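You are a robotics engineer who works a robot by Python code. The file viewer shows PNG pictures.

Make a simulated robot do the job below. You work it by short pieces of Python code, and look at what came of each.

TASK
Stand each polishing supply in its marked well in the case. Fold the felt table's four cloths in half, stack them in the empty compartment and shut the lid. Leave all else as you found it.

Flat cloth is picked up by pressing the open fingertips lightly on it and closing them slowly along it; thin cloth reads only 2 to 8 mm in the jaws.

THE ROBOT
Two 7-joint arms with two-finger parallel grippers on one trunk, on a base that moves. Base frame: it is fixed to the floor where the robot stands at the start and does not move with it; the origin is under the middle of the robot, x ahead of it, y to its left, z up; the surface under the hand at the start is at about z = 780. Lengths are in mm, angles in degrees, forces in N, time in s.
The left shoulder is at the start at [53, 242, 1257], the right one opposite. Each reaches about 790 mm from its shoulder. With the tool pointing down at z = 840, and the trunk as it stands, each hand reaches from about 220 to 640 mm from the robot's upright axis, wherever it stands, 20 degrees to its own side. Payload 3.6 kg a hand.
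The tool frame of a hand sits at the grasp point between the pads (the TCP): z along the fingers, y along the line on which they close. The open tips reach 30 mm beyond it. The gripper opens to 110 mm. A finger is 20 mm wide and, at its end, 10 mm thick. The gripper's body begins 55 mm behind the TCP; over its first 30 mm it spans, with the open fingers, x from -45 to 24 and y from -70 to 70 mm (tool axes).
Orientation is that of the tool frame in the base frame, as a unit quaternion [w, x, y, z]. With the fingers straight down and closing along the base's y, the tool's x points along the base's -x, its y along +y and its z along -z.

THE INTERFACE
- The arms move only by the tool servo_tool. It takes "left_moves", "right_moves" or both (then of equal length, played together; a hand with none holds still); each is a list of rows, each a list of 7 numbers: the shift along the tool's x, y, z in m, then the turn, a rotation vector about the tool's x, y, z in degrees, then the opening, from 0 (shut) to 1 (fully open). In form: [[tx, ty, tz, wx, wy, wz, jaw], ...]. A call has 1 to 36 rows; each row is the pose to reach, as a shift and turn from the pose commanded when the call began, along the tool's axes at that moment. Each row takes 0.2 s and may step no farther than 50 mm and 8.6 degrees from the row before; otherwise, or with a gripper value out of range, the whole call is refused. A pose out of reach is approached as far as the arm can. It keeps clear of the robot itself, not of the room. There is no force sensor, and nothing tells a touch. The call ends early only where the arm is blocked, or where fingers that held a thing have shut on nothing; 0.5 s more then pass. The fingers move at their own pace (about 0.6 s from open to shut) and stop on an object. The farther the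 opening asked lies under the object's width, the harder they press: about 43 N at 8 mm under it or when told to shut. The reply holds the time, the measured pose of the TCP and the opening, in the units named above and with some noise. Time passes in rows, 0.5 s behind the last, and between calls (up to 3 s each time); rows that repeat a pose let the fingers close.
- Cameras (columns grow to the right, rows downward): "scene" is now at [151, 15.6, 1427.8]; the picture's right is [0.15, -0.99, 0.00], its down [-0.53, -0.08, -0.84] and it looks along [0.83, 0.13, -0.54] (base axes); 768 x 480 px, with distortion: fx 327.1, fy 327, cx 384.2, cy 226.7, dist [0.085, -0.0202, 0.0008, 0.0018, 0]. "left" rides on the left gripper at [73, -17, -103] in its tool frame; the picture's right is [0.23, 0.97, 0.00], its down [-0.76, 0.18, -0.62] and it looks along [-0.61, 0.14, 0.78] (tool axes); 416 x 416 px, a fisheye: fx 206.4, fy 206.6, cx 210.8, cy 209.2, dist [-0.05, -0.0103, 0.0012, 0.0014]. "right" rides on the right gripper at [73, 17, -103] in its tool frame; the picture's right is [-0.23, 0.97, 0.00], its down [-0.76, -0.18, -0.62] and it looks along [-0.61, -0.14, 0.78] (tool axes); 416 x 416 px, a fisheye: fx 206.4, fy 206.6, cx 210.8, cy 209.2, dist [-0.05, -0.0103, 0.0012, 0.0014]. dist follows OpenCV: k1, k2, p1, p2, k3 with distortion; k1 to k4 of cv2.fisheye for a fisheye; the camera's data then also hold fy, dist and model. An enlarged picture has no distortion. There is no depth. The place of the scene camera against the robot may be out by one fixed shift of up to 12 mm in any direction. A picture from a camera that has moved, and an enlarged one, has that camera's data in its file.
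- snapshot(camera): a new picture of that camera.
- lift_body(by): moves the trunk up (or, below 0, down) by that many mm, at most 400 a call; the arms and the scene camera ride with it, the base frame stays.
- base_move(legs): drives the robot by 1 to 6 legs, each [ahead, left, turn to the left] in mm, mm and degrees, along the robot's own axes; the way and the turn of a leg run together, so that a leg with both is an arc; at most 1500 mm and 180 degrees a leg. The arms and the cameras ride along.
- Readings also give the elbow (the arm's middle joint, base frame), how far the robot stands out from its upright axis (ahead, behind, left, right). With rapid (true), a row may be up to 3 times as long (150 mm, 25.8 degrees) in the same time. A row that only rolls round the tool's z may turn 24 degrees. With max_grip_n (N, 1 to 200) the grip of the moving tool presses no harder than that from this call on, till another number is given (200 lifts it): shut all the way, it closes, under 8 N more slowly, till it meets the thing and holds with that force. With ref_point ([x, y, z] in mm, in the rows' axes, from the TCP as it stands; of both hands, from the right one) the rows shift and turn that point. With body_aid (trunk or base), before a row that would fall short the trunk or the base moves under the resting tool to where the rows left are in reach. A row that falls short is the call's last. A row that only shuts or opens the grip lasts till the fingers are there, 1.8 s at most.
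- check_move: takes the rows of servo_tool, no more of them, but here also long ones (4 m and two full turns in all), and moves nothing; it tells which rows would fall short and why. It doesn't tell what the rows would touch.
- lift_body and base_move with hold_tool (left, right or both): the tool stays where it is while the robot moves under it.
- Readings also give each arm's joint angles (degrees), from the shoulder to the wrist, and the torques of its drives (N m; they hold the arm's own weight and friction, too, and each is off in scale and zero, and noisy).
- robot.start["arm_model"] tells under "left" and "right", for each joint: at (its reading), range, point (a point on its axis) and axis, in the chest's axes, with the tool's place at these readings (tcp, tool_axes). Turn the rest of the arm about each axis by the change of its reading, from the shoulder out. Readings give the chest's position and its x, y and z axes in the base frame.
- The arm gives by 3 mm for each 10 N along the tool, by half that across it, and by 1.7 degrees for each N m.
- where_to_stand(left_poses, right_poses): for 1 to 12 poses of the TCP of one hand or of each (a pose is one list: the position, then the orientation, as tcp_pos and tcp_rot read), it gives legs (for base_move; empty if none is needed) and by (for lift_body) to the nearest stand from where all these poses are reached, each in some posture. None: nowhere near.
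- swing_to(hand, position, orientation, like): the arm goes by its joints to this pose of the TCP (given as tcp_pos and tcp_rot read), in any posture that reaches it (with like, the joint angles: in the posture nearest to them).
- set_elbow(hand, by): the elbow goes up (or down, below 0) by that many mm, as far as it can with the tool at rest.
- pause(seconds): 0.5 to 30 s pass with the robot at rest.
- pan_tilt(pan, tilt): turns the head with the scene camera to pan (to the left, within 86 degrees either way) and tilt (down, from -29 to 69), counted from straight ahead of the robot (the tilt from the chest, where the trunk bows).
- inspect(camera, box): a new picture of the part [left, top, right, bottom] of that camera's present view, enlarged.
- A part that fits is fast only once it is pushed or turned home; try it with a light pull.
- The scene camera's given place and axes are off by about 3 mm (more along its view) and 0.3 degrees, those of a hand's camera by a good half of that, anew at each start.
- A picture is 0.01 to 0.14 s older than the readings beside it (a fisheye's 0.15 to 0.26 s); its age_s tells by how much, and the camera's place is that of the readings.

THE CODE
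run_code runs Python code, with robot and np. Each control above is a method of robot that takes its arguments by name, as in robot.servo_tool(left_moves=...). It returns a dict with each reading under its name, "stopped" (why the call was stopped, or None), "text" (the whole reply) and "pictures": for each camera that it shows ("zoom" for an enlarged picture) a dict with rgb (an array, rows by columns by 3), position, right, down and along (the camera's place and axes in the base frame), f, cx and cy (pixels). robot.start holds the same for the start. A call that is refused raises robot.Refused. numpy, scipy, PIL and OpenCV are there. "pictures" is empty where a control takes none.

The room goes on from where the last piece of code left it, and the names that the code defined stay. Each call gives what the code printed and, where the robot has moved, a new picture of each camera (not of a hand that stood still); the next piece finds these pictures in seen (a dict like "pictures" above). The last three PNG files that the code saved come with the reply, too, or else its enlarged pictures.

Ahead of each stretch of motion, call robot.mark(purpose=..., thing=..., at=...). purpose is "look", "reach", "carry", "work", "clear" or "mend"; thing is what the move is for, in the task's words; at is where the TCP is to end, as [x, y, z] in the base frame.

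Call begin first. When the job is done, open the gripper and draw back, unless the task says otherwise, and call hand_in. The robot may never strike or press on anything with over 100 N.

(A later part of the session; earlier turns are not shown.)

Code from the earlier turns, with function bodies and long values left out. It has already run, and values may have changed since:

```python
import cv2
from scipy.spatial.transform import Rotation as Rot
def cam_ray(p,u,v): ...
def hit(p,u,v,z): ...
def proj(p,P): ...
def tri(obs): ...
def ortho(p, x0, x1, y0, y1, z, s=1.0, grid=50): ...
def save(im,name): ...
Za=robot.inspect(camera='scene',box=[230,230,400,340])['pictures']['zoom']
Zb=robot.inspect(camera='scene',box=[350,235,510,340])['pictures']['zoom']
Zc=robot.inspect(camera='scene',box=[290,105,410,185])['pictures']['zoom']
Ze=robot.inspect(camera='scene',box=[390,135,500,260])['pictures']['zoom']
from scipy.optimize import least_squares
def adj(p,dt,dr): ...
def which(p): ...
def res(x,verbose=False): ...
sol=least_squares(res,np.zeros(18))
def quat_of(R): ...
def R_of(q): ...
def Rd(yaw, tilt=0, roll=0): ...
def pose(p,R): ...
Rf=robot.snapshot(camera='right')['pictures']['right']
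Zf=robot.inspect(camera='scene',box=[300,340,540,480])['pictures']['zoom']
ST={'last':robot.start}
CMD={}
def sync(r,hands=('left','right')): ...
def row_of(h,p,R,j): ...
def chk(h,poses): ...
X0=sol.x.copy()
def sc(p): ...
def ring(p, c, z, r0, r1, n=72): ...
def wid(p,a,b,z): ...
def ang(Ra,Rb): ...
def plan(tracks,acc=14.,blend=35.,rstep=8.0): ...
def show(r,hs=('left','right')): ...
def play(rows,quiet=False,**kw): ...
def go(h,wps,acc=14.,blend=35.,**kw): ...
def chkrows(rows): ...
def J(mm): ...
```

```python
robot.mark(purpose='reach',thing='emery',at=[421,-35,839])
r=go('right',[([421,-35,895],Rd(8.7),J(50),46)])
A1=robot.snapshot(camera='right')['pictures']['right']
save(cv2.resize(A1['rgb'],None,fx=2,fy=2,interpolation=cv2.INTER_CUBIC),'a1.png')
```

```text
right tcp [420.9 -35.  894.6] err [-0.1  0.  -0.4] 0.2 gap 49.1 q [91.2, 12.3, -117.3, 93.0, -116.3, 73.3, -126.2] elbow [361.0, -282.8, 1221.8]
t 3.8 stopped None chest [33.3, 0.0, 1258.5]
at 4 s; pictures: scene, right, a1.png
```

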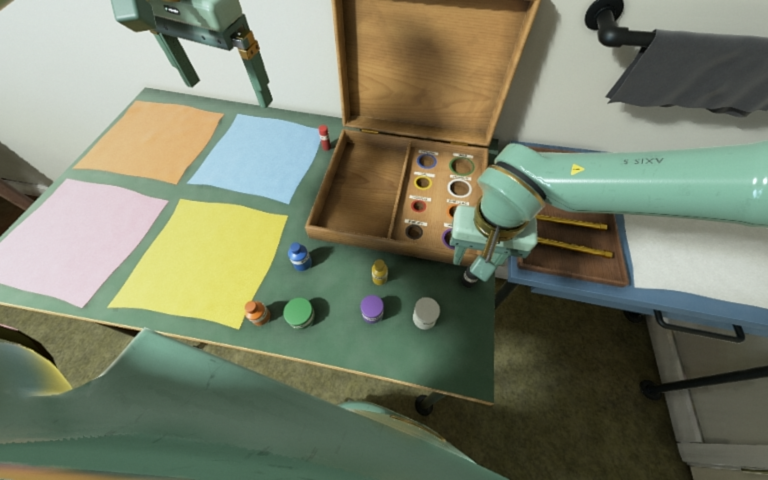

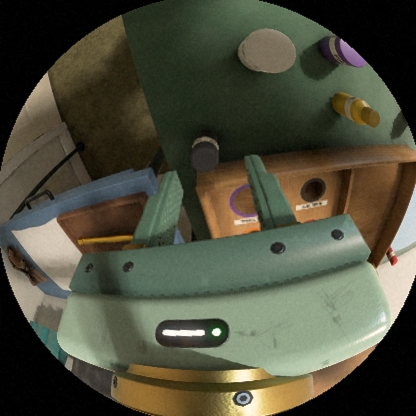

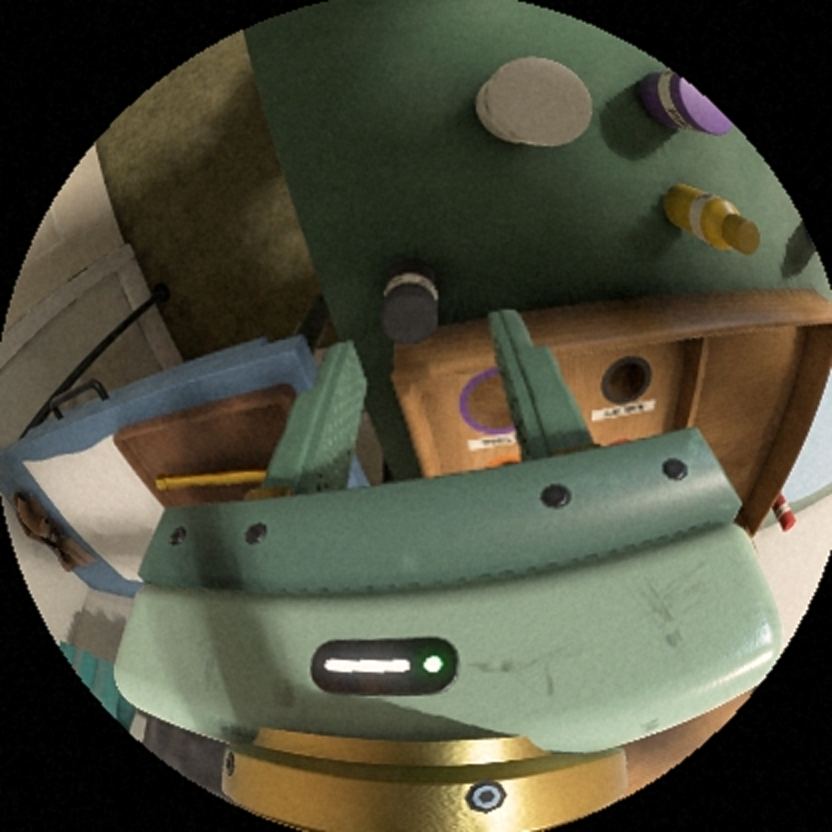

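```python
def camnow(cam):
    return robot.snapshot(camera=cam)['pictures'][cam]
def zoom(cam,P,half=35,base=None):
    b=base if base is not None else camnow(cam)
    u,v=proj(b,P)[0]; H,Wd=b['rgb'].shape[:2]
    hw=half*(Wd/H)
    box=[int(max(0,u-hw)),int(max(0,v-half)),int(min(Wd,u+hw)),int(min(H,v+half))]
    return robot.inspect(camera=cam,box=box)['pictures']['zoom']
def circ(c,r,n=72):
    a=np.linspace(0,2*np.pi,n,endpoint=False)
    return np.stack([c[0]+r*np.cos(a),c[1]+r*np.sin(a),np.full(n,c[2])],1)
def draw(p,curves,s=2,gam=1.0):
    im=cv2.resize((255*(p['rgb']/255.)**gam).astype(np.uint8),None,fx=s,fy=s,interpolation=cv2.INTER_CUBIC)
    cols=[(0,255,255),(255,0,255),(255,255,0),(0,255,0),(255,60,0)]
    for i,C in enumerate(curves):
        for u,v in proj(p,C):
            if abs(u)<5000 and abs(v)<5000: cv2.circle(im,(int(round((u+.5)*s-.5)),int(round((v+.5)*s-.5))),1,cols[i%5],-1)
    return im
def fingers(r,h):
    p=np.array(r[h+'_tcp_pos']); R=R_of(r[h+'_tcp_rot']); g=r[h+'_finger_gap']/2
    pts=[[x,s*y,30] for s in(-1,1) for x in np.linspace(-10,10,9) for y in(g,g+10)]
    return p+np.array(pts)@R.T
E1=zoom('right',[421,-35,815],45,A1)
E2=zoom('right',[487,60,803],50,A1)
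save(draw(E1,[circ([421,-35,832],12.5),circ([421,-35,783],12),fingers(r,'right')],gam=0.6),'e1.png')
save(draw(E2,[circ([481,100,803],13.7),circ([481,100,803],18.5),circ([493.5,17,803],25.3),fingers(r,'right')],gam=0.7),'e2.png')
print(E1['f'],E1['cx'],E1['cy'])
```

```text
825.4 211.7 468.4
at 4 s; pictures: e1.png, e2.png
```

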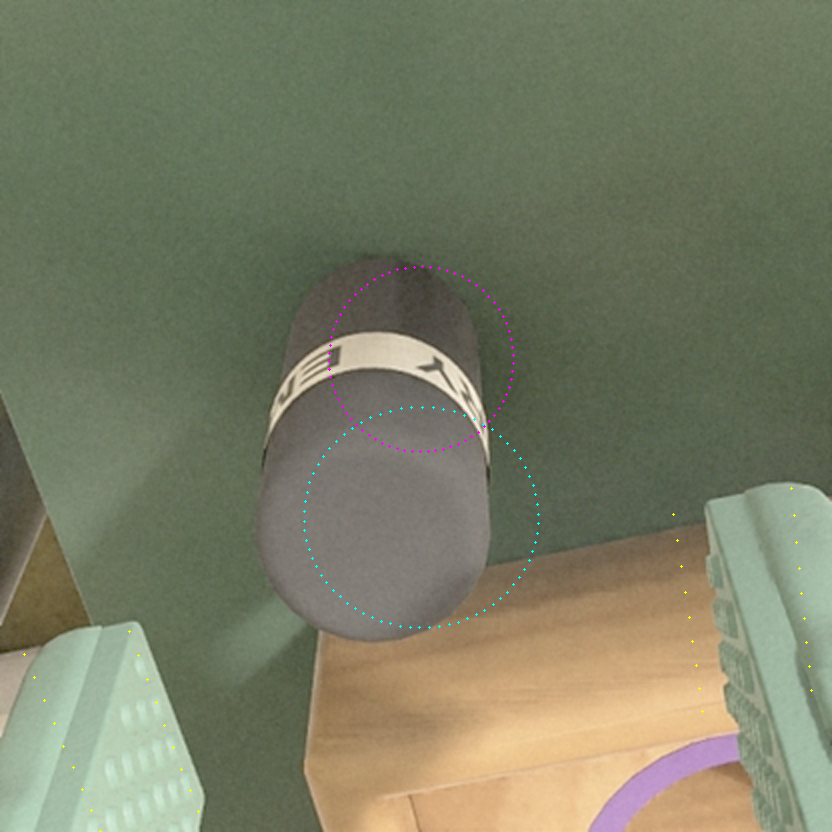

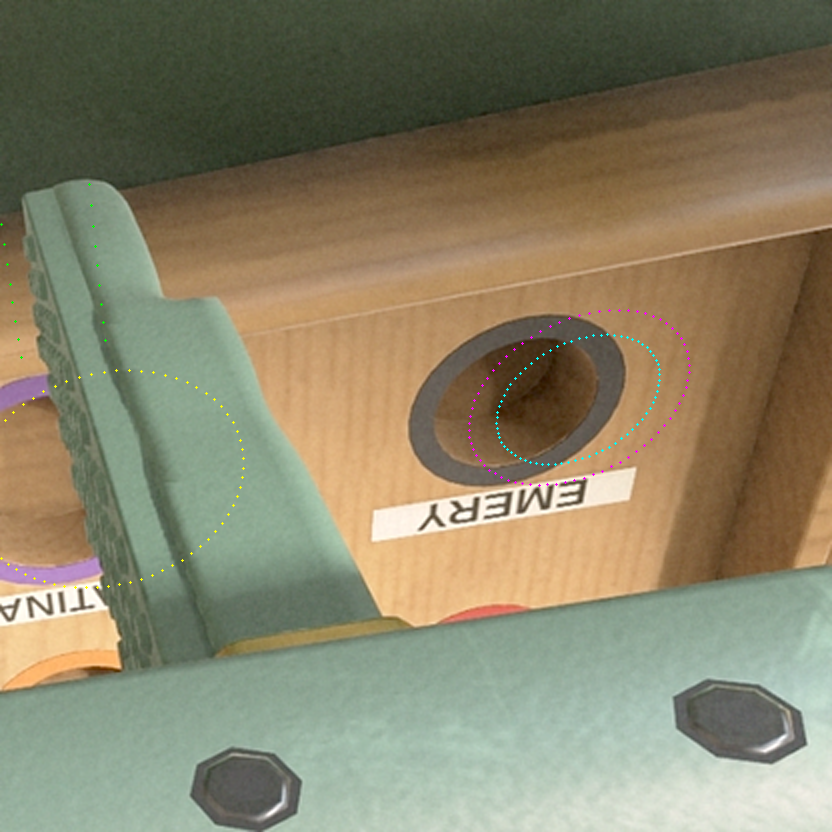

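```python
from scipy.spatial import ConvexHull
from scipy.ndimage import gaussian_filter, map_coordinates
CORR={'right':np.array([0,-1.7,0.]),'left':np.array([0,0,0.])}
def fix(p,h):
    q=dict(p); q['position']=np.array(p['position'])+CMD[h][1]@CORR[h]; return q
def lab(p):
    if '_lab' not in p:
        g=(255*(p['rgb']/255.)**0.7).astype(np.float32)/255
        p['_lab']=np.stack([gaussian_filter(c,1.0) for c in cv2.split(cv2.cvtColor(g,cv2.COLOR_RGB2Lab))],-1)*np.array([0.7,1.3,1.3])
    return p['_lab']
def edge_search(p,uv,nrm,k):
    Lb=lab(p); t=np.arange(-k,k+.01,0.5)
    U=uv[:,None,0]+nrm[:,None,0]*t; V=uv[:,None,1]+nrm[:,None,1]*t
    ok=(U.min(1)>1)&(V.min(1)>1)&(U.max(1)<Lb.shape[1]-2)&(V.max(1)<Lb.shape[0]-2)
    tg=np.stack([-nrm[:,1],nrm[:,0]],1)
    Sm=np.stack([np.mean([map_coordinates(Lb[...,c],[V+o*tg[:,1:2],U+o*tg[:,0:1]],order=1,mode='nearest') for o in(-2,0,2)],0) for c in range(3)],-1)
    G=np.linalg.norm(Sm[:,2:]-Sm[:,:-2],axis=-1); tt=t[1:-1]
    i=np.argmax(G*np.exp(-0.5*(tt/(k*1.2))**2),1); g=G[np.arange(len(i)),i]
    return uv+nrm*tt[i][:,None], ok&(g>0.8), g
def fit_model(fun,x0,sig,pics,ks=(10,6,3,3),mask=None):
    """fun(x,p)-> list of 3D point arrays (n,3) ordered along curves"""
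    x=np.array(x0,float); x0=np.array(x0,float); sig=np.array(sig,float)
    for k in ks:
        obs=[]
        for p in pics:
            for ci,C in enumerate(fun(x,p)):
                uv=proj(p,C); d=np.gradient(uv,axis=0); n=np.stack([d[:,1],-d[:,0]],1); n/=np.linalg.norm(n,axis=1)[:,None]+1e-9
                e,ok,g=edge_search(p,uv,n,k)
                if mask is not None: ok&=mask(p,uv)
                obs.append((e,n,ok))
        def rs(xx):
            o=[];i=0
            for p in pics:
                for C in fun(xx,p):
                    e,n,ok=obs[i]; i+=1
                    o.append((((proj(p,C)-e)*n).sum(1))[ok])
            return np.concatenate(o)
        def rs2(xx):
            a=rs(xx); c=max(k/5,0.7); return np.concatenate([np.sign(a)*c*np.sqrt(np.log1p((a/c)**2))/1.5,(xx-x0)/sig])
        x=least_squares(rs2,x).x
    a=rs(x); return x,(round(float(np.median(np.abs(a))),2),int((np.abs(a)<1).sum()),len(a))
def ringfun(x,p): return [circ(x[:3],x[3]),circ(x[:3],x[3]-x[4])]
def arc(c,r,a0,a1,n=25):
    a=np.linspace(a0,a1,n); return np.stack([c[0]+r*np.cos(a),c[1]+r*np.sin(a),np.full(n,c[2])],1)
def cylfun_factory(top=True,bottom=True,side=(0.08,0.45)):
    def f(x,p):
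        cx,cy,zb,rb,h,rt=x[:6]
        d=np.array(p['position'])[:2]-[cx,cy]; D=np.linalg.norm(d); a=np.arctan2(d[1],d[0]); b=np.arccos(min(rb/D,.99))
        out=[]
        if bottom: out.append(arc([cx,cy,zb],rb,a-b*.9,a+b*.9))
        if side:
            for s in(-1,1):
                zz=zb+np.linspace(side[0],side[1],10)*h
                out.append(np.stack([np.full(10,cx+rb*np.cos(a+s*b)),np.full(10,cy+rb*np.sin(a+s*b)),zz],1))
        if top:
            b=np.arccos(min(rt/D,.99)); out.append(arc([cx,cy,zb+h],rt,a+b*1.05,a+2*np.pi-b*1.05,40))
        return out
    return f
cyl=cylfun_factory()
E1c=fix(E1,'right'); E2c=fix(E2,'right')
xe,q=fit_model(cyl,[420.5,-42,783,12,49,12.5],[10,10,.3,1,3,1],[E1c]); print(xe.round(1),q)
xw,q=fit_model(ringfun,[478,90,803,18.5,4.7],[10,10,5,.2,1],[E2c],ks=(16,10,6,3,3)); print(xw.round(1),q)
save(np.hstack([draw(E1c,cyl(xe,E1c),gam=.6),draw(E2c,ringfun(xw,E2c),gam=.7)]),'e1.png')
```

```text
[420.4 -41.7 783.   12.5  53.5  12.3] (0.23, 80, 85)
[4.820e+02 8.820e+01 8.016e+02 1.850e+01 1.000e-01] (0.02, 144, 144)
at 4 s; pictures: e1.png
```

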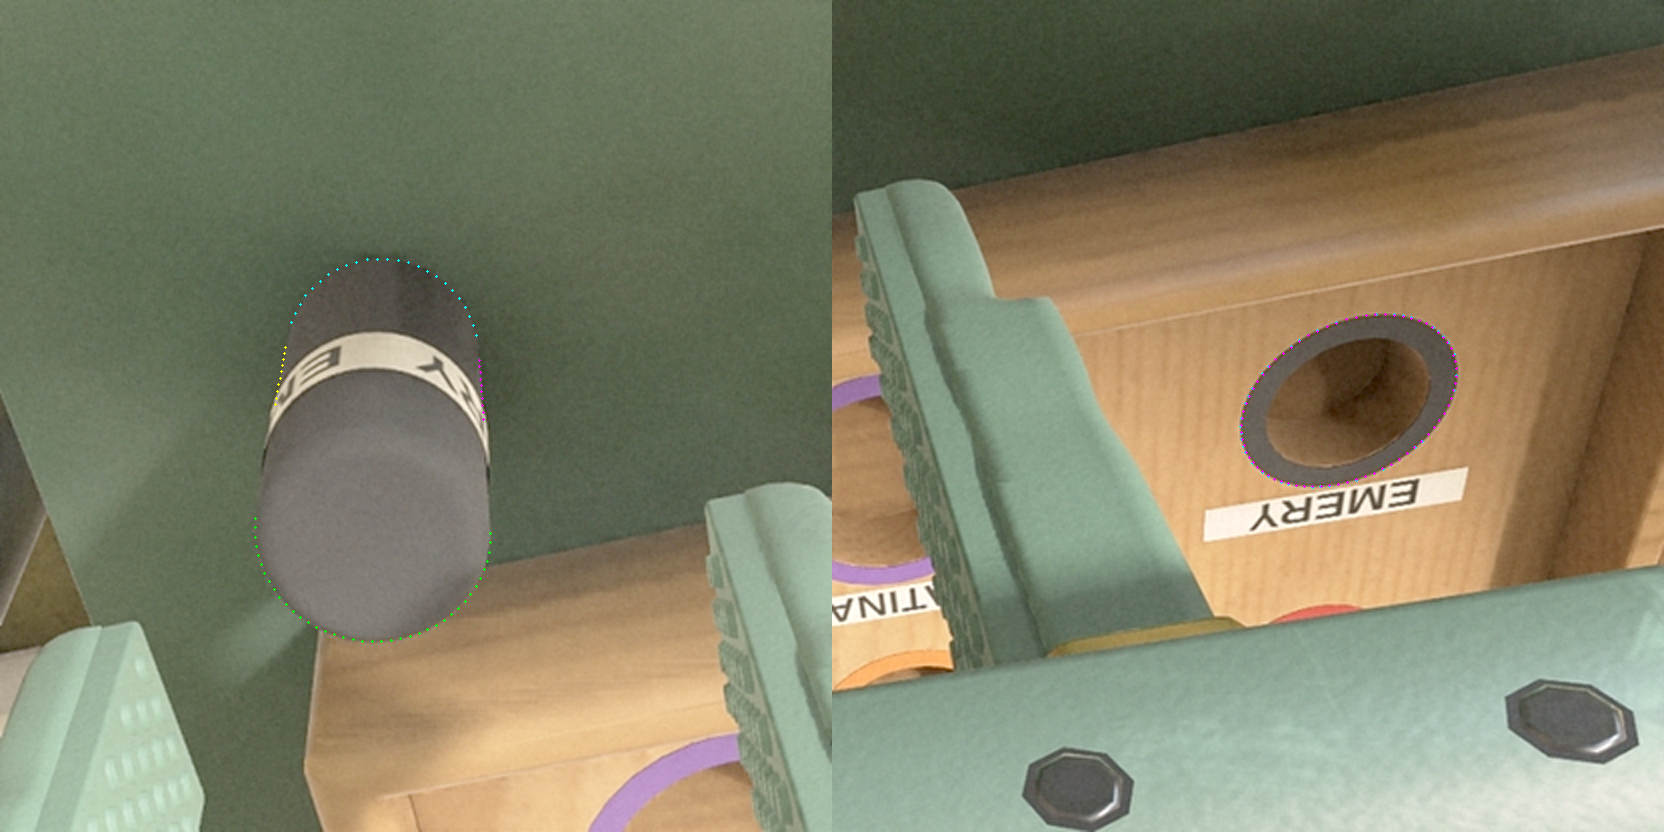

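```python
np.set_printoptions(suppress=True,linewidth=160)
def grip(h,j=0.0,n=15,rows=1):
    p,R,_=CMD[h]; return play({h:[(p,R,j)]*rows},max_grip_n=n)
r=go('right',[([420.4,-41.7,870],Rd(8.7),J(46),25),([420.4,-41.7,842],Rd(8.7),J(42),20)])
r=grip('right')
E3=fix(zoom('right',[420.4,-41.7,805],48),'right')
def cyl2(x,p):
    xx=x.copy()
    if p is E3: xx[1]+=x[6]; return cylfun_factory(top=False,side=(0.05,0.3))(xx,p)
    return cyl(xx,p)
xe2,q=fit_model(cyl2,list(xe)+[0],[10,10,6,1,3,1,1],[E1c,E3]); print(xe2.round(1),q)
save(draw(E3,cyl2(xe2,E3)+[fingers(r,'right')],gam=.6),'e3.png')
```

```text
right tcp [420.3 -42.2 841.7] err [-0.1 -0.5 -0.3] 0.3 gap 43.3 q [85.1, 11.2, -119.7, 87.2, -118.7, 68.6, -126.2] elbow [355.9, -277.1, 1188.0]
t 5.2 stopped None chest [33.3, 0.1, 1258.5]
right tcp [420.  -41.4 843. ] err [-0.4  0.3  1. ] 0.3 gap 24.2 q [85.2, 11.1, -119.7, 87.4, -118.6, 68.7, -126.1] elbow [356.0, -277.0, 1189.0]
t 8.0 stopped None chest [33.3, 0.1, 1258.4]
[422.7 -42.  775.8  12.8  55.7  12.6   1.3] (0.44, 118, 130)
at 8 s; pictures: scene, right, e3.png
```

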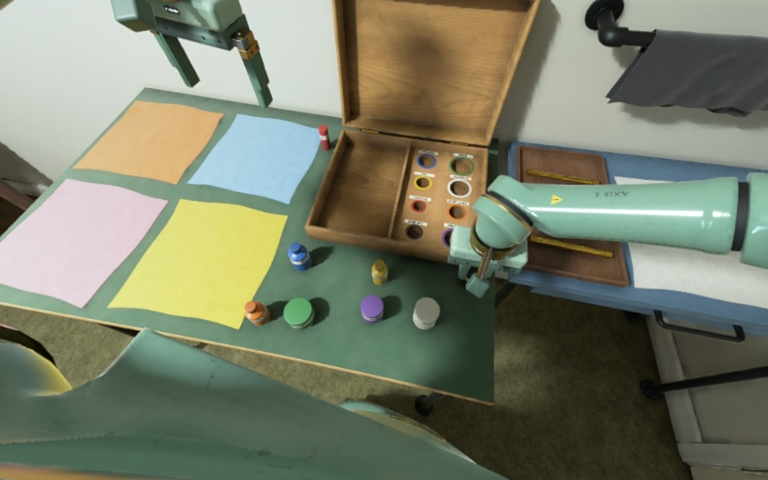

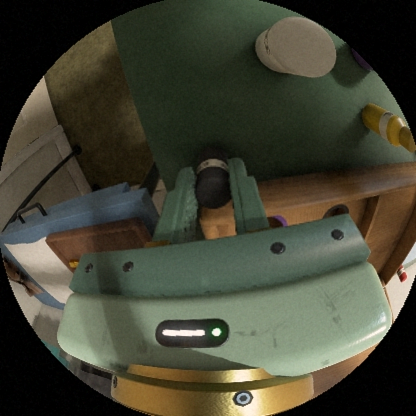

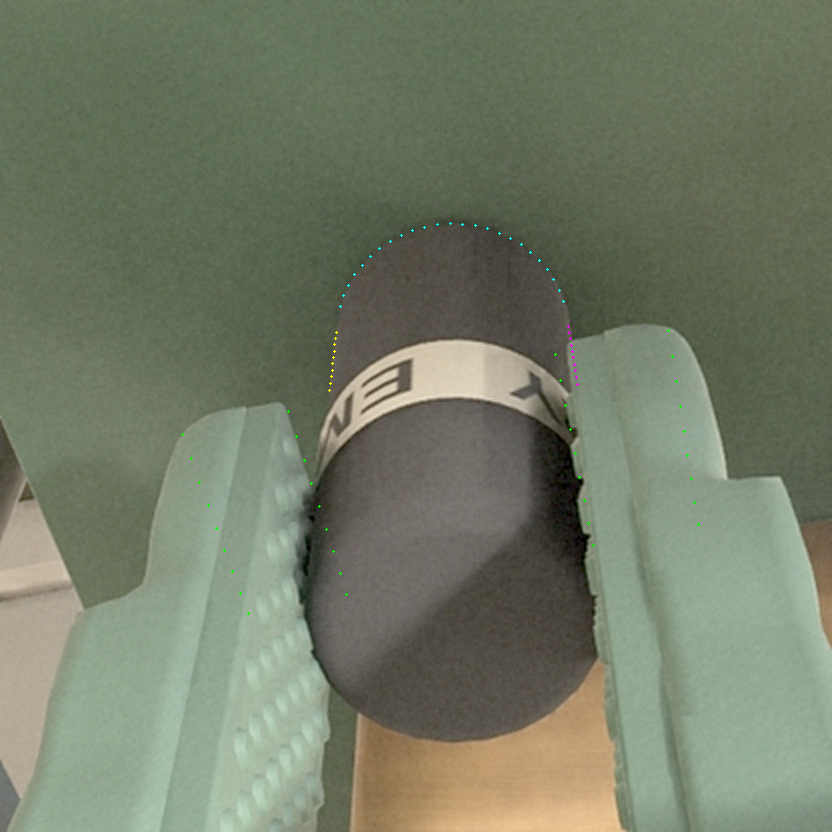

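```python
robot.mark(purpose='carry',thing='emery',at=[481,88,847])
Rg=Rd(8.7)
r=go('right',[([420.4,-41.7,905],Rg,0,35),([481,88,905],Rg,0,40),([481,88,874],Rg,0,25)],blend=18)
E4=fix(zoom('right',[481,88,806],42),'right')
save(draw(E4,[circ([482,88.2,801.6],18.5),circ([481,88,810],12.5)],gam=.6),'e4.png')
```

```text
right tcp [480.9  88.3 875. ] err [-0.1  0.3  1. ] 0.2 gap 24.2 q [82.8, -15.1, -115.4, 47.2, -105.7, 77.7, -147.2] elbow [337.1, -135.0, 1180.9]
t 10.2 stopped None chest [33.3, 0.5, 1258.4]
at 10 s; pictures: scene, right, e4.png
```

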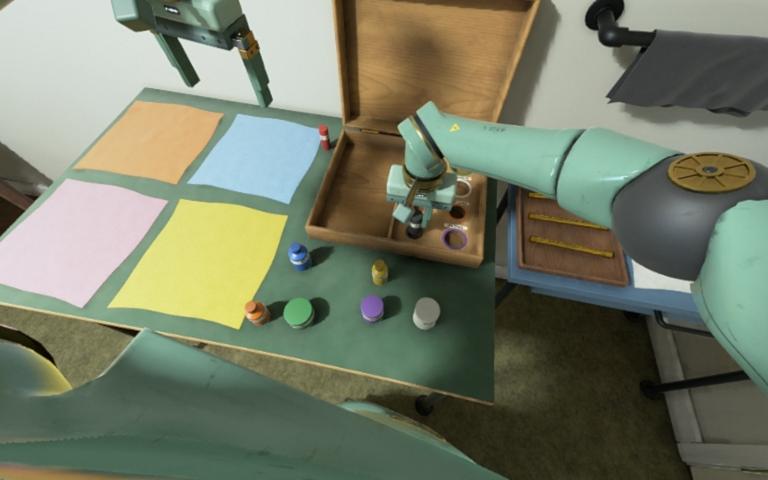

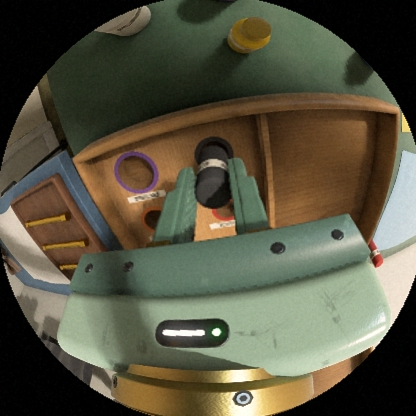

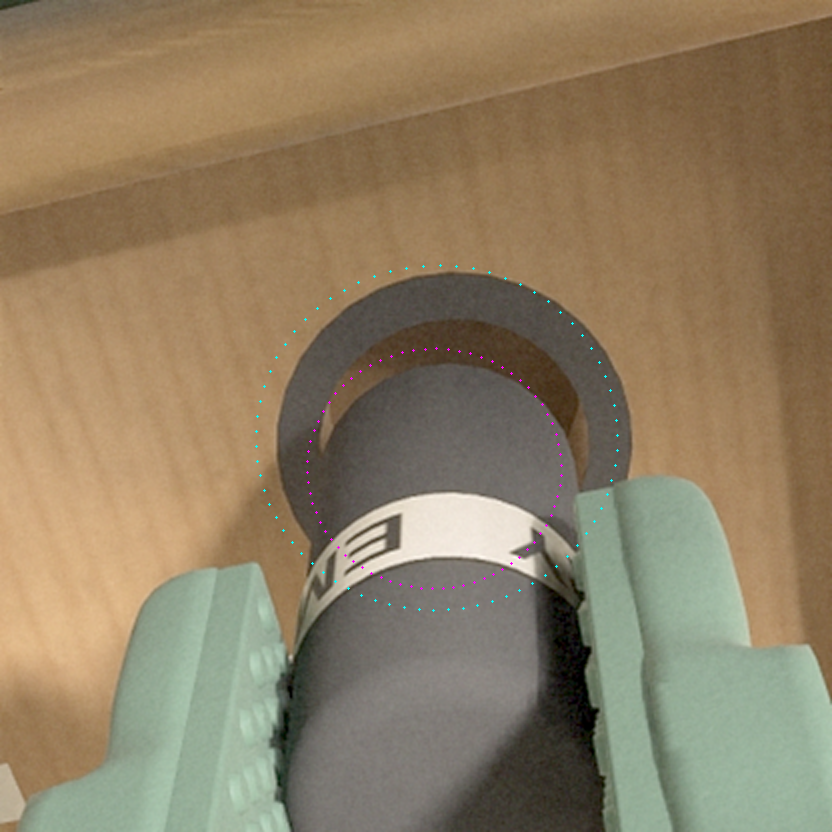

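```python
def ringarc_factory(span=100,inner=True,w=4.6):
    def f(x,p):
        d=np.array(p['position'])[:2]-x[:2]; a=np.arctan2(d[1],d[0]); b=np.radians(span)
        o=[arc(x[:3],x[3],a-b,a+b,50)]
        if inner: o.append(arc(x[:3],x[3]-w,a-b*.7,a+b*.7,30))
        return o
    return f
ringo=lambda x,p:[circ(x[:3],x[3])]
ra=ringarc_factory(90,False)
xw1,q=fit_model(ra,[482,90,801,18.5],[10,10,8,.05],[E4]); print('ring fixed r',xw1.round(1),q)
f2=lambda x,p: ra(x,p) if p is E4 else ringo(x,p)
xw2,q=fit_model(f2,[482,89,800,18.5],[10,10,8,2],[E4,E2c]); print('two view',xw2.round(1),q)
bot=cylfun_factory(top=False,side=(0.05,0.3))
xo,q=fit_model(bot,[482,89.5,810,12.5,54,12.5],[10,10,8,.05,.1,.1],[E4]); print('obj',xo.round(1),q)
E5=fix(zoom('right',[493,5,801],40),'right')
xp,q=fit_model(ringo,[494,6,800,25.3],[10,10,8,.05],[E5],ks=(16,10,6,3,3)); print('patina ring',xp.round(1),q)
Zs=sc(zoom('scene',[481,98,815],22))
save(np.hstack([draw(E4,ra(xw2,E4)+bot(xo,E4),gam=.6),draw(E5,ringo(xp,E5),gam=.7)]),'e4.png'); save(draw(Zs,[],s=1,gam=.7),'zs.png')
# ring radii seen by the head camera
Zes=sc(Ze); WL={}
for k,c,rr in [('emery',(481,100),18.5),('patina',(493.5,17),25.3),('rouge',(549,110.5),17),('shellac',(561.5,27),22),('oil',(616,120.5),20.5),('pumice',(628,37.5),27),('polish',(683,131),24),('wax',(695.5,48),30)]:
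    x,q=fit_model(ringo,[c[0],c[1],803,rr],[5,5,.01,2],[Zes],ks=(4,3,2)); WL[k]=x; print(k,x.round(2),q)
```

```text
ring fixed r [483.9  89.9 798.2  18.5] (0.01, 50, 50)
two view [483.9  89.9 798.8  18.6] (0.02, 121, 122)
obj [483.5  89.1 807.3  12.5  54.   12.5] (0.58, 30, 43)
patina ring [496.4   7.3 797.5  25.3] (0.01, 72, 72)
emery [481.67  96.97 803.    18.44] (0.03, 72, 72)
patina [493.98  14.25 803.    25.32] (0.01, 72, 72)
rouge [548.91 107.34 803.    16.8 ] (0.03, 72, 72)
shellac [561.2   24.42 803.    22.09] (0.1, 72, 72)
oil [616.24 117.75 803.    20.6 ] (0.06, 72, 72)
pumice [628.17  34.89 803.    27.01] (0.04, 72, 72)
polish [683.31 128.12 803.    23.95] (0.02, 72, 72)
wax [695.49  45.17 803.    29.71] (0.02, 72, 72)
at 10 s; pictures: e4.png, zs.png
```

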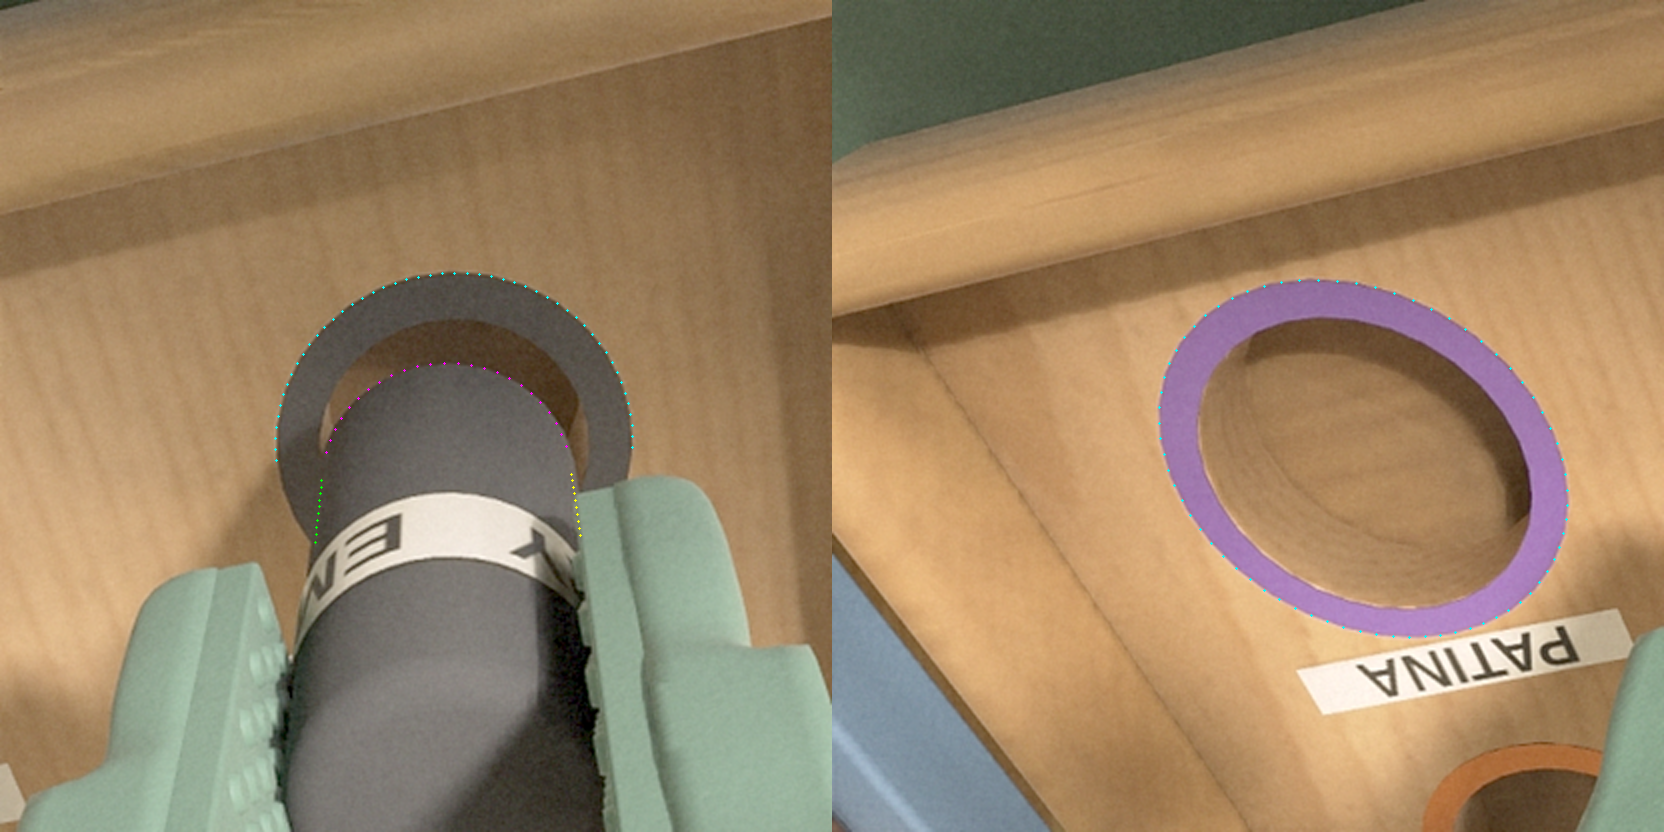

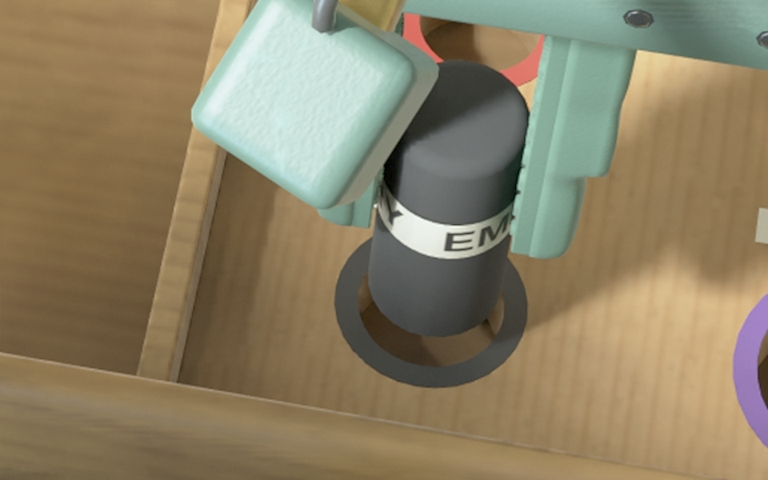

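```python
r=go('right',[([481.8,89.1,868],Rg,0,7),([481.8,89.1,848],Rg,0,7)],blend=3)
E6=fix(zoom('right',[483,89,800],42),'right')
Zs=sc(zoom('scene',[481,98,805],22))
save(np.hstack([draw(E6,[],s=1,gam=.6),cv2.resize(draw(Zs,[],s=1,gam=.7),(666,416))]),'e4.png')
print(r['right_joint torques'])
```

```text
right tcp [481.1  88.6 848.8] err [-0.7 -0.5  0.8] 0.2 gap 24.2 q [78.6, -17.4, -116.4, 40.6, -105.7, 75.9, -149.8] elbow [327.0, -122.8, 1161.8]
t 11.4 stopped None chest [33.3, 0.2, 1258.4]
[16.79, -3.52, 4.44, -0.22, -0.08, -0.16, -0.06]
at 11 s; pictures: scene, right, e4.png
```

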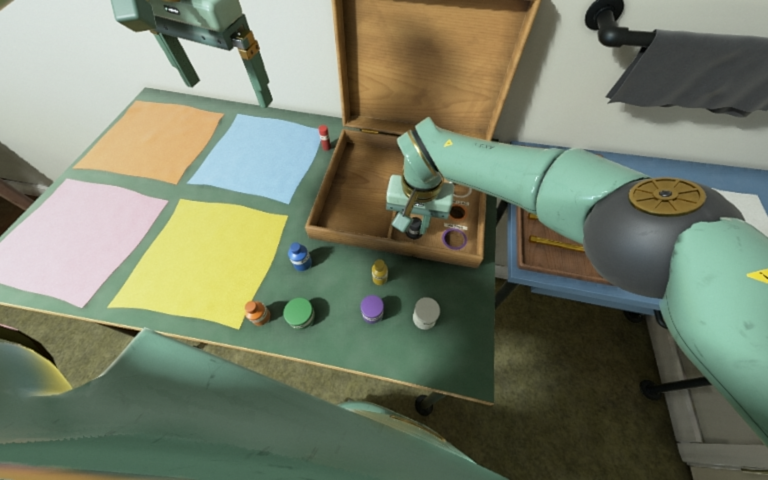

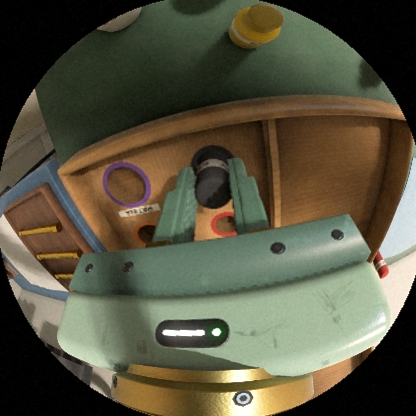

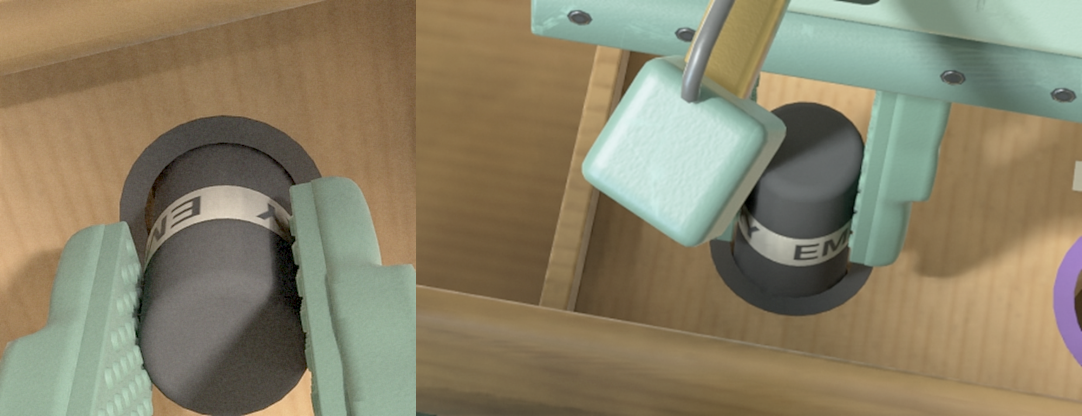

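```python
robot.mark(purpose='clear',thing='emery',at=[482,89,900])
r=grip('right',J(40))
p0=CMD['right'][0]
rows=plan({'right':[([p0[0],p0[1],900],Rg,J(42),30)]})
r=play(rows,quiet=True)
robot.mark(purpose='reach',thing='patina',at=[299,112,832])
r=go('right',[([330,108,905],Rg,J(58),46),([299,112,878],Rg,J(60),30)],blend=25)
P1=fix(zoom('right',[299,112,800],55),'right')
xe,q=fit_model(cyl,[299,112,777,19.3,41,19.8],[10,10,.3,1,3,1],[P1],ks=(20,12,6,3,3)); print(xe.round(1),q)
save(draw(P1,cyl(xe,P1)+[fingers(r,'right')],gam=.7),'e1.png')
```

```text
right tcp [481.6  88.7 849.3] err [-0.2 -0.4  1.3] 0.2 gap 40.2 q [78.7, -17.5, -116.3, 40.3, -105.6, 76.1, -150.0] elbow [327.0, -122.8, 1161.8]
t 12.0 stopped None chest [33.3, 0.2, 1258.4]
right tcp [299.5 111.2 878.4] err [ 0.5 -0.8  0.4] 0.2 gap 58.1 q [85.9, -13.2, -117.3, 88.9, -121.3, 76.9, -104.0] elbow [344.1, -145.0, 1195.0]
t 15.8 stopped None chest [33.3, 0.2, 1258.3]
[300.1 111.6 777.   19.8  41.8  20.1] (0.05, 83, 85)
at 16 s; pictures: scene, right, e1.png
```

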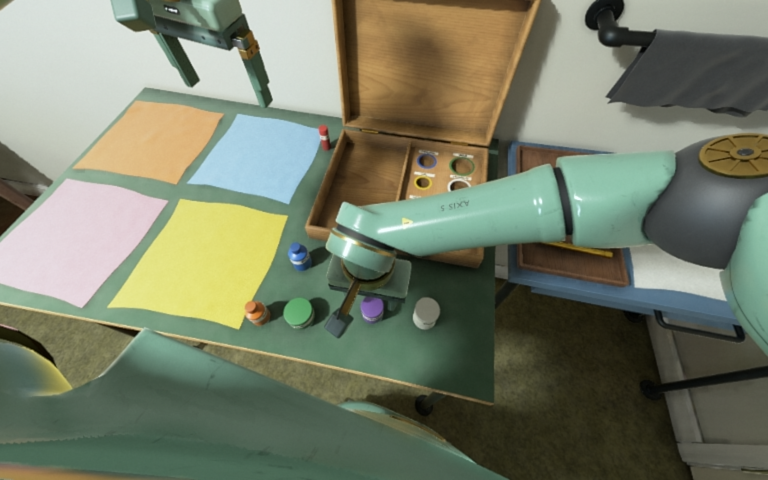

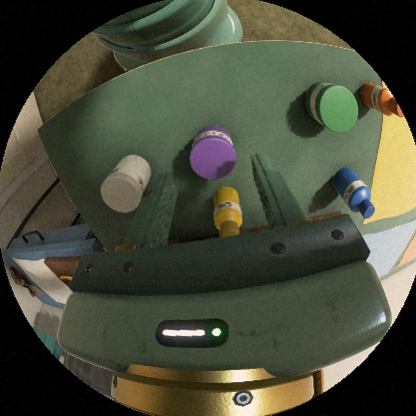

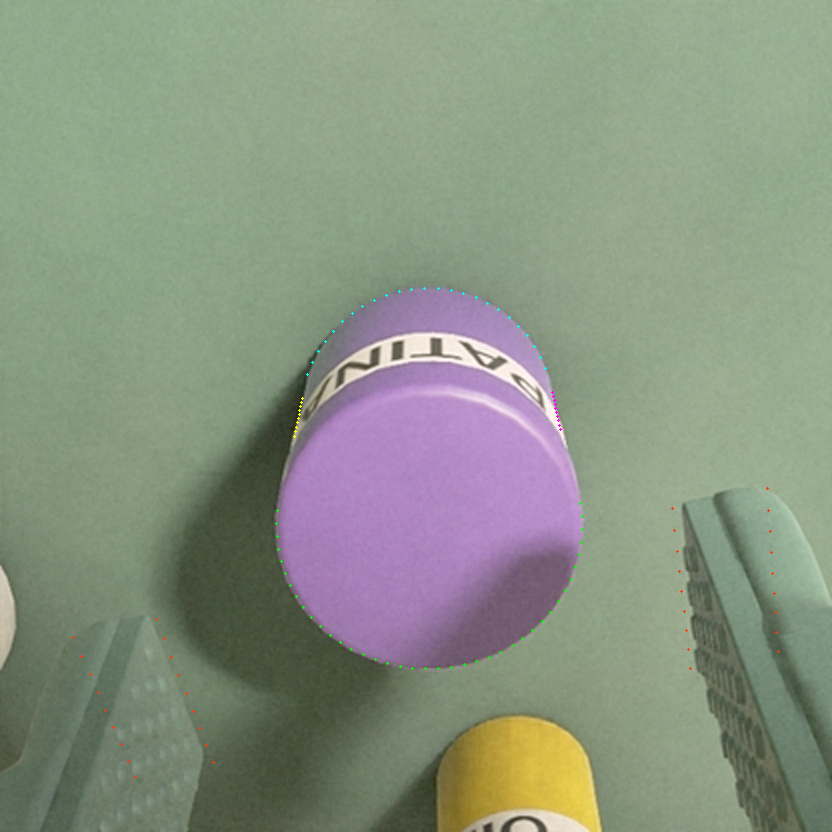

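```python
r=go('right',[([300,111.8,832],Rg,J(54),20)])
r=grip('right'); rg=r
P2=fix(zoom('right',[300,111.6,797],55),'right')
bot=cylfun_factory(top=False,side=(0.08,0.3))
def cyl2(x,p):
    xx=x.copy()
    if p is P2: xx[1]+=x[6]; return bot(xx,p)
    return cyl(xx,p)
xe2,q=fit_model(cyl2,list(xe)+[0],[10,10,6,1,3,1,1],[P1,P2]); print(xe2.round(1),q)
if 35<r['right_finger_gap']<42:
    robot.mark(purpose='carry',thing='patina',at=[496,7,838])
    r=go('right',[([300,111.8,905],Rg,0,35),([495,7,905],Rg,0,46),([495,7,863],Rg,0,25)],blend=22)
    P3=fix(zoom('right',[496,7,804],55),'right')
    xw,q=fit_model(ra,[496.4,7.3,797.5,25.3],[10,10,8,.05],[P3]); print('ring',xw.round(1),q)
    xo,q=fit_model(bot,[496,7,808,xe2[3],42,20],[10,10,8,.05,.1,.1],[P3]); print('obj',xo.round(1),q)
    save(np.hstack([draw(P2,cyl2(xe2,P2),gam=.7),draw(P3,ra(xw,P3)+bot(xo,P3),gam=.7)]),'e4.png')
```

```text
right tcp [300.4 111.3 832.1] err [ 0.4 -0.5  0.1] 0.4 gap 55.0 q [79.2, -14.3, -120.4, 82.2, -124.2, 74.1, -105.6] elbow [333.0, -140.2, 1161.1]
t 17.2 stopped None chest [33.2, 0.2, 1258.5]
right tcp [299.7 111.1 831.8] err [-0.3 -0.7 -0.2] 0.2 gap 39.0 q [79.0, -14.1, -120.3, 82.3, -124.2, 73.9, -105.3] elbow [333.0, -141.2, 1159.9]
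t 18.9 stopped None chest [33.3, 0.1, 1258.5]
[302.1 111.5 771.4  20.4  43.2  20.7  -0.4] (0.04, 129, 130)
right tcp [494.7   6.2 862.5] err [-0.3 -0.8 -0.5] 0.3 gap 39.0 q [84.9, -1.0, -116.9, 61.4, -106.4, 72.6, -144.8] elbow [357.0, -210.0, 1187.9]
t 21.6 stopped None chest [33.4, 0.1, 1258.5]
ring [494.7   6.7 798.8  25.3] (0.0, 50, 50)
obj [494.    6.7 809.6  20.4  42.   20. ] (0.47, 34, 45)
at 22 s; pictures: scene, right, e4.png
```

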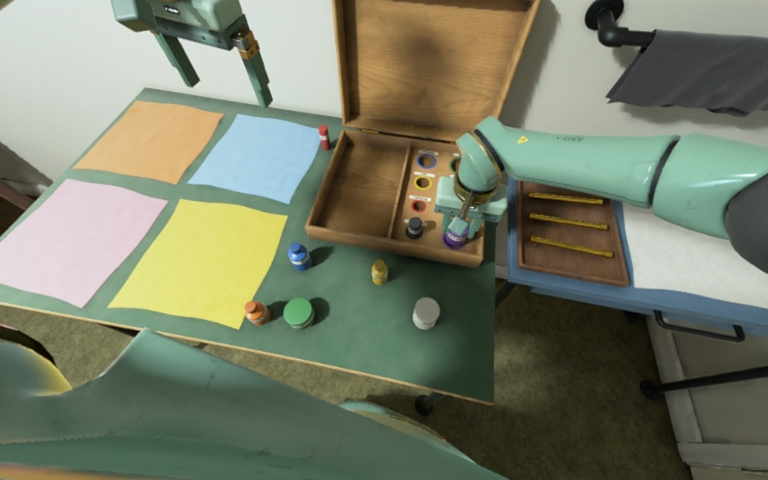

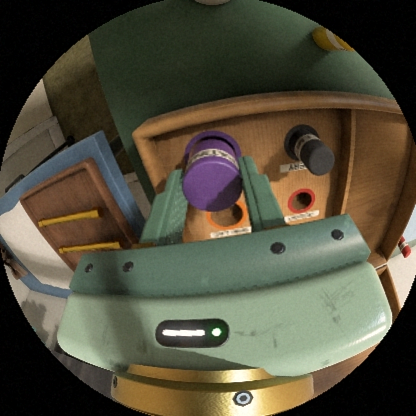

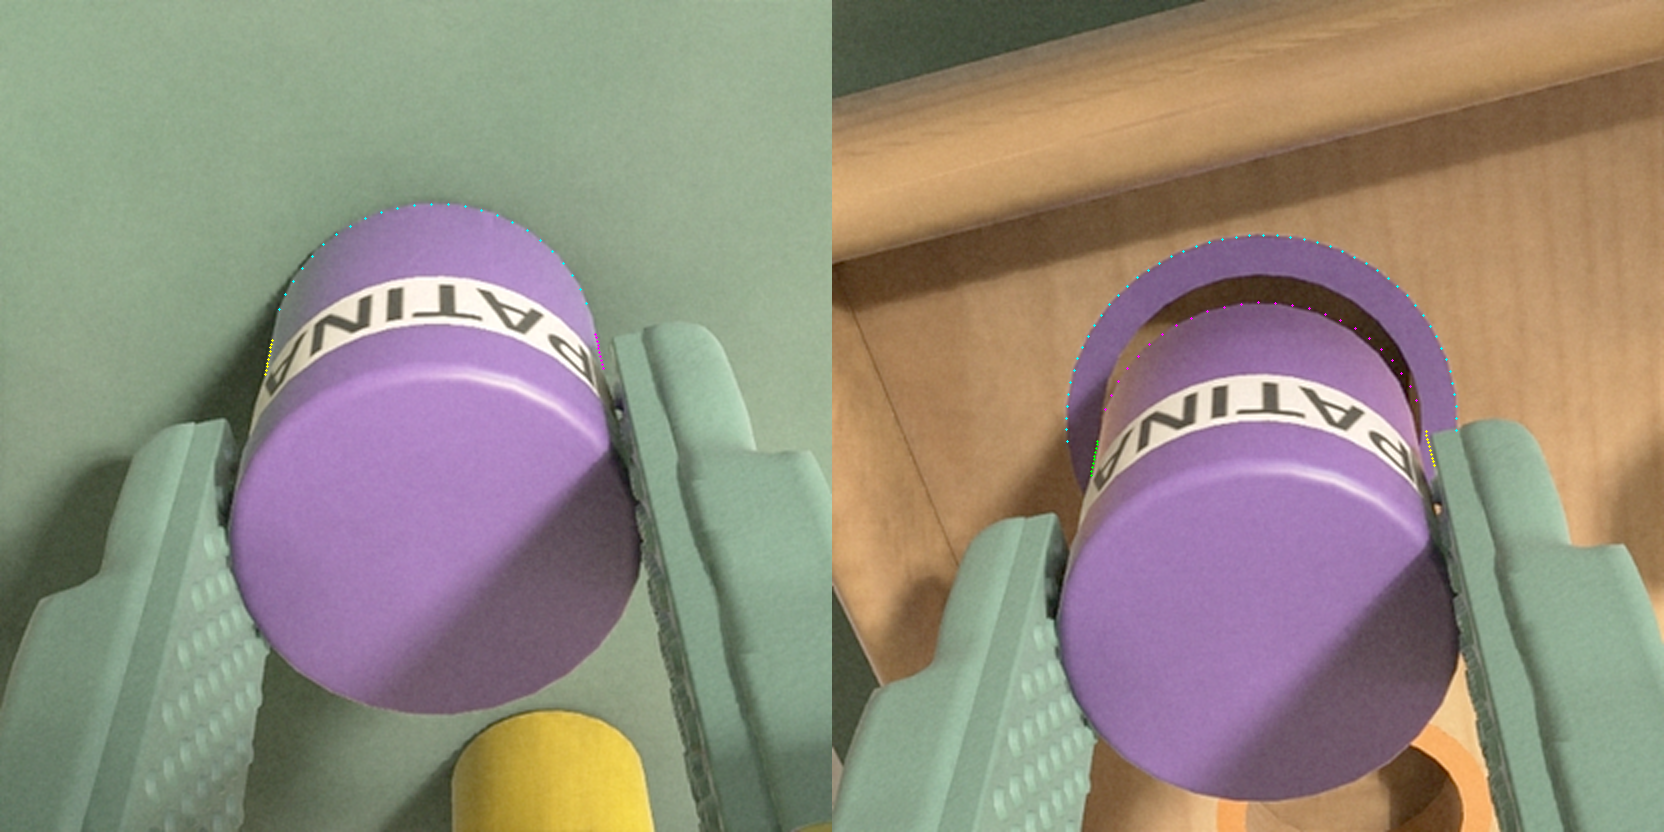

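```python
def toolT(r,h): return np.array(r[h+'_tcp_pos']),R_of(r[h+'_tcp_rot'])
xg,q=fit_model(bot,[300,111.3,777,19.8,42,20],[10,10,1.5,.15,.1,.1],[P2]); print(xg.round(1),q)
pg,Rg_=toolT(rg,'right'); off=Rg_.T@(xg[:3]-pg); print('off',off.round(1))
pn,Rn=toolT(r,'right'); ob=pn+Rn@off; d=xw[:3]-ob; print('obj',ob.round(1),'d',d.round(1))
tgt=pn+[d[0],d[1],0]; print(tgt)
if np.hypot(d[0],d[1])<3:
    r=go('right',[([tgt[0],tgt[1],pn[2]+d[2]+3],Rg,0,7),([tgt[0],tgt[1],pn[2]+d[2]-17.5],Rg,0,7)],blend=2)
    E6=fix(zoom('right',[495,7,800],52),'right')
    Zs=sc(zoom('scene',[494,14,805],22))
    save(np.hstack([draw(E6,[],s=1,gam=.6),cv2.resize(draw(Zs,[],s=1,gam=.7),(666,416))]),'e4.png')
```

```text
[299.6 111.2 776.6  19.8  42.   20. ] (0.03, 44, 45)
off [-0.   0.1 55.2]
obj [494.5   6.4 807.3] d [ 0.2  0.3 -8.5]
[494.87074221   6.46617105 862.5       ]
right tcp [495.6   6.4 837.9] err [ 0.7 -0.1  1.4] 0.2 gap 39.0 q [81.5, -2.6, -117.5, 56.7, -106.7, 70.7, -146.1] elbow [350.9, -202.0, 1170.0]
t 22.7 stopped None chest [33.5, 0.2, 1258.6]
at 23 s; pictures: scene, right, e4.png
```

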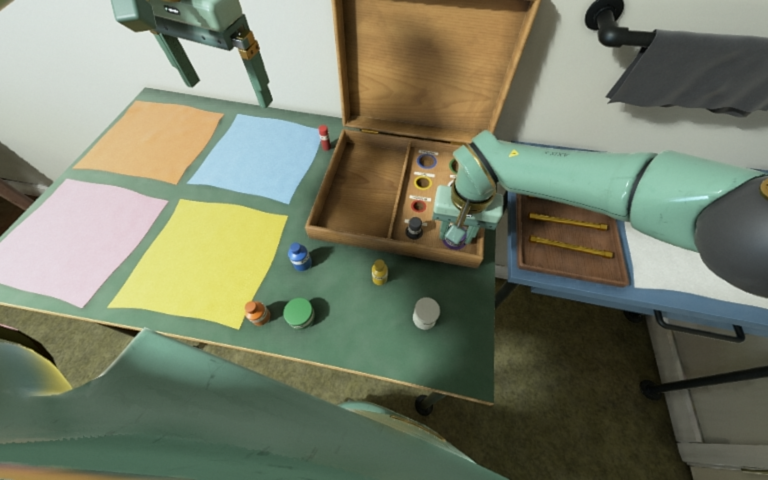

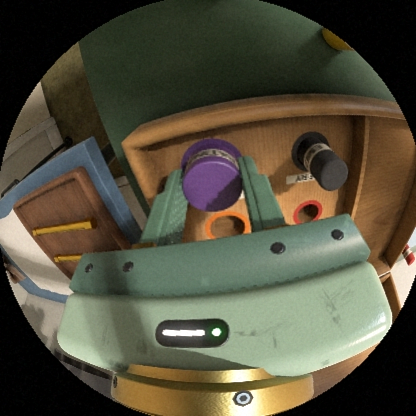

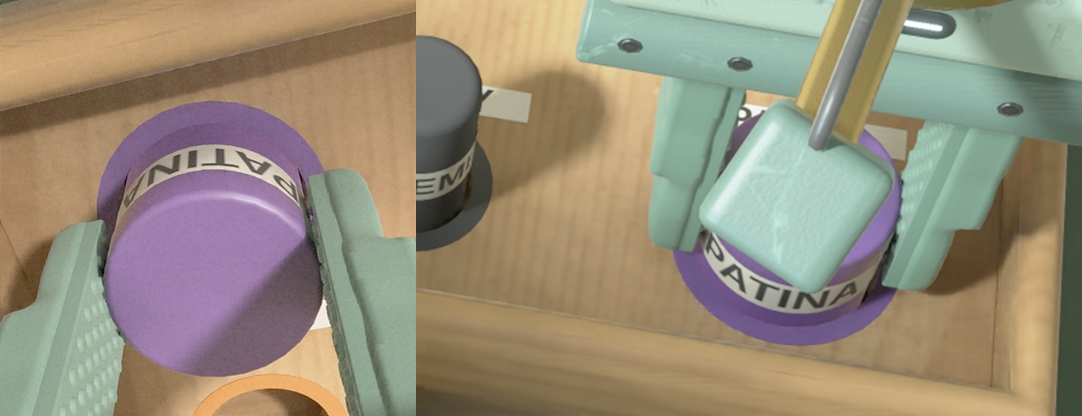

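```python
robot.mark(purpose='clear',thing='patina',at=[495,7,900])
r=grip('right',J(50))
p0=CMD['right'][0].copy()
r=go('right',[([p0[0],p0[1],900],Rg,J(52),30),([400,-280,1090],Rd(0),J(52),46)],blend=25)
def tcp_for(G,R,d=23): return np.array(G,float)-d*R[:,2]
Rs=Rd(-20,15)
t=tcp_for([223,310,810],Rs)
rows=plan({'left':[(t+[0,0,130],Rs,J(58),46),(t+[0,0,62],Rs,J(56),30)]})
print(chkrows(rows))
tw=tcp_for([562,22,816],Rs)
print(chk('left',[(t+[0,0,62],Rs),(t,Rs),(t+[0,0,110],Rs),(tw+[0,0,90],Rs),(tw,Rs)]))
```

```text
right tcp [495.4   6.3 836.9] err [ 0.5 -0.2  0.4] 0.1 gap 49.9 q [81.4, -2.7, -117.5, 56.5, -106.6, 70.6, -146.2] elbow [351.0, -200.9, 1170.0]
t 24.0 stopped None chest [33.3, 0.2, 1258.5]
right tcp [ 399.3 -279.8 1091. ] err [-0.7  0.2  1. ] 0.2 gap 53.0 q [125.6, 59.3, -121.9, 120.4, -107.4, 93.5, -152.4] elbow [215.9, -497.0, 1335.0]
t 27.0 stopped None chest [33.2, -0.1, 1258.8]
left hand would fall short: row 6, 7, 8, 9, 10, 11 (row 6: joint 4 at its end (1 is at the shoulder); short by 20.0 mm and 2.0 degrees; the last pose is in reach with the trunk moved by 50.0 mm; with body_aid the robot looks for a place from which the rows are in reach)
left hand would fall short: row 1, 3, 4 (row 1: joint 4 at its end (1 is at the shoulder); short by 71.0 mm and 6.0 degrees; another posture of the arm reaches the last pose; with body_aid the robot looks for a place from which the rows are in reach)
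at 27 s; pictures: scene, right
```

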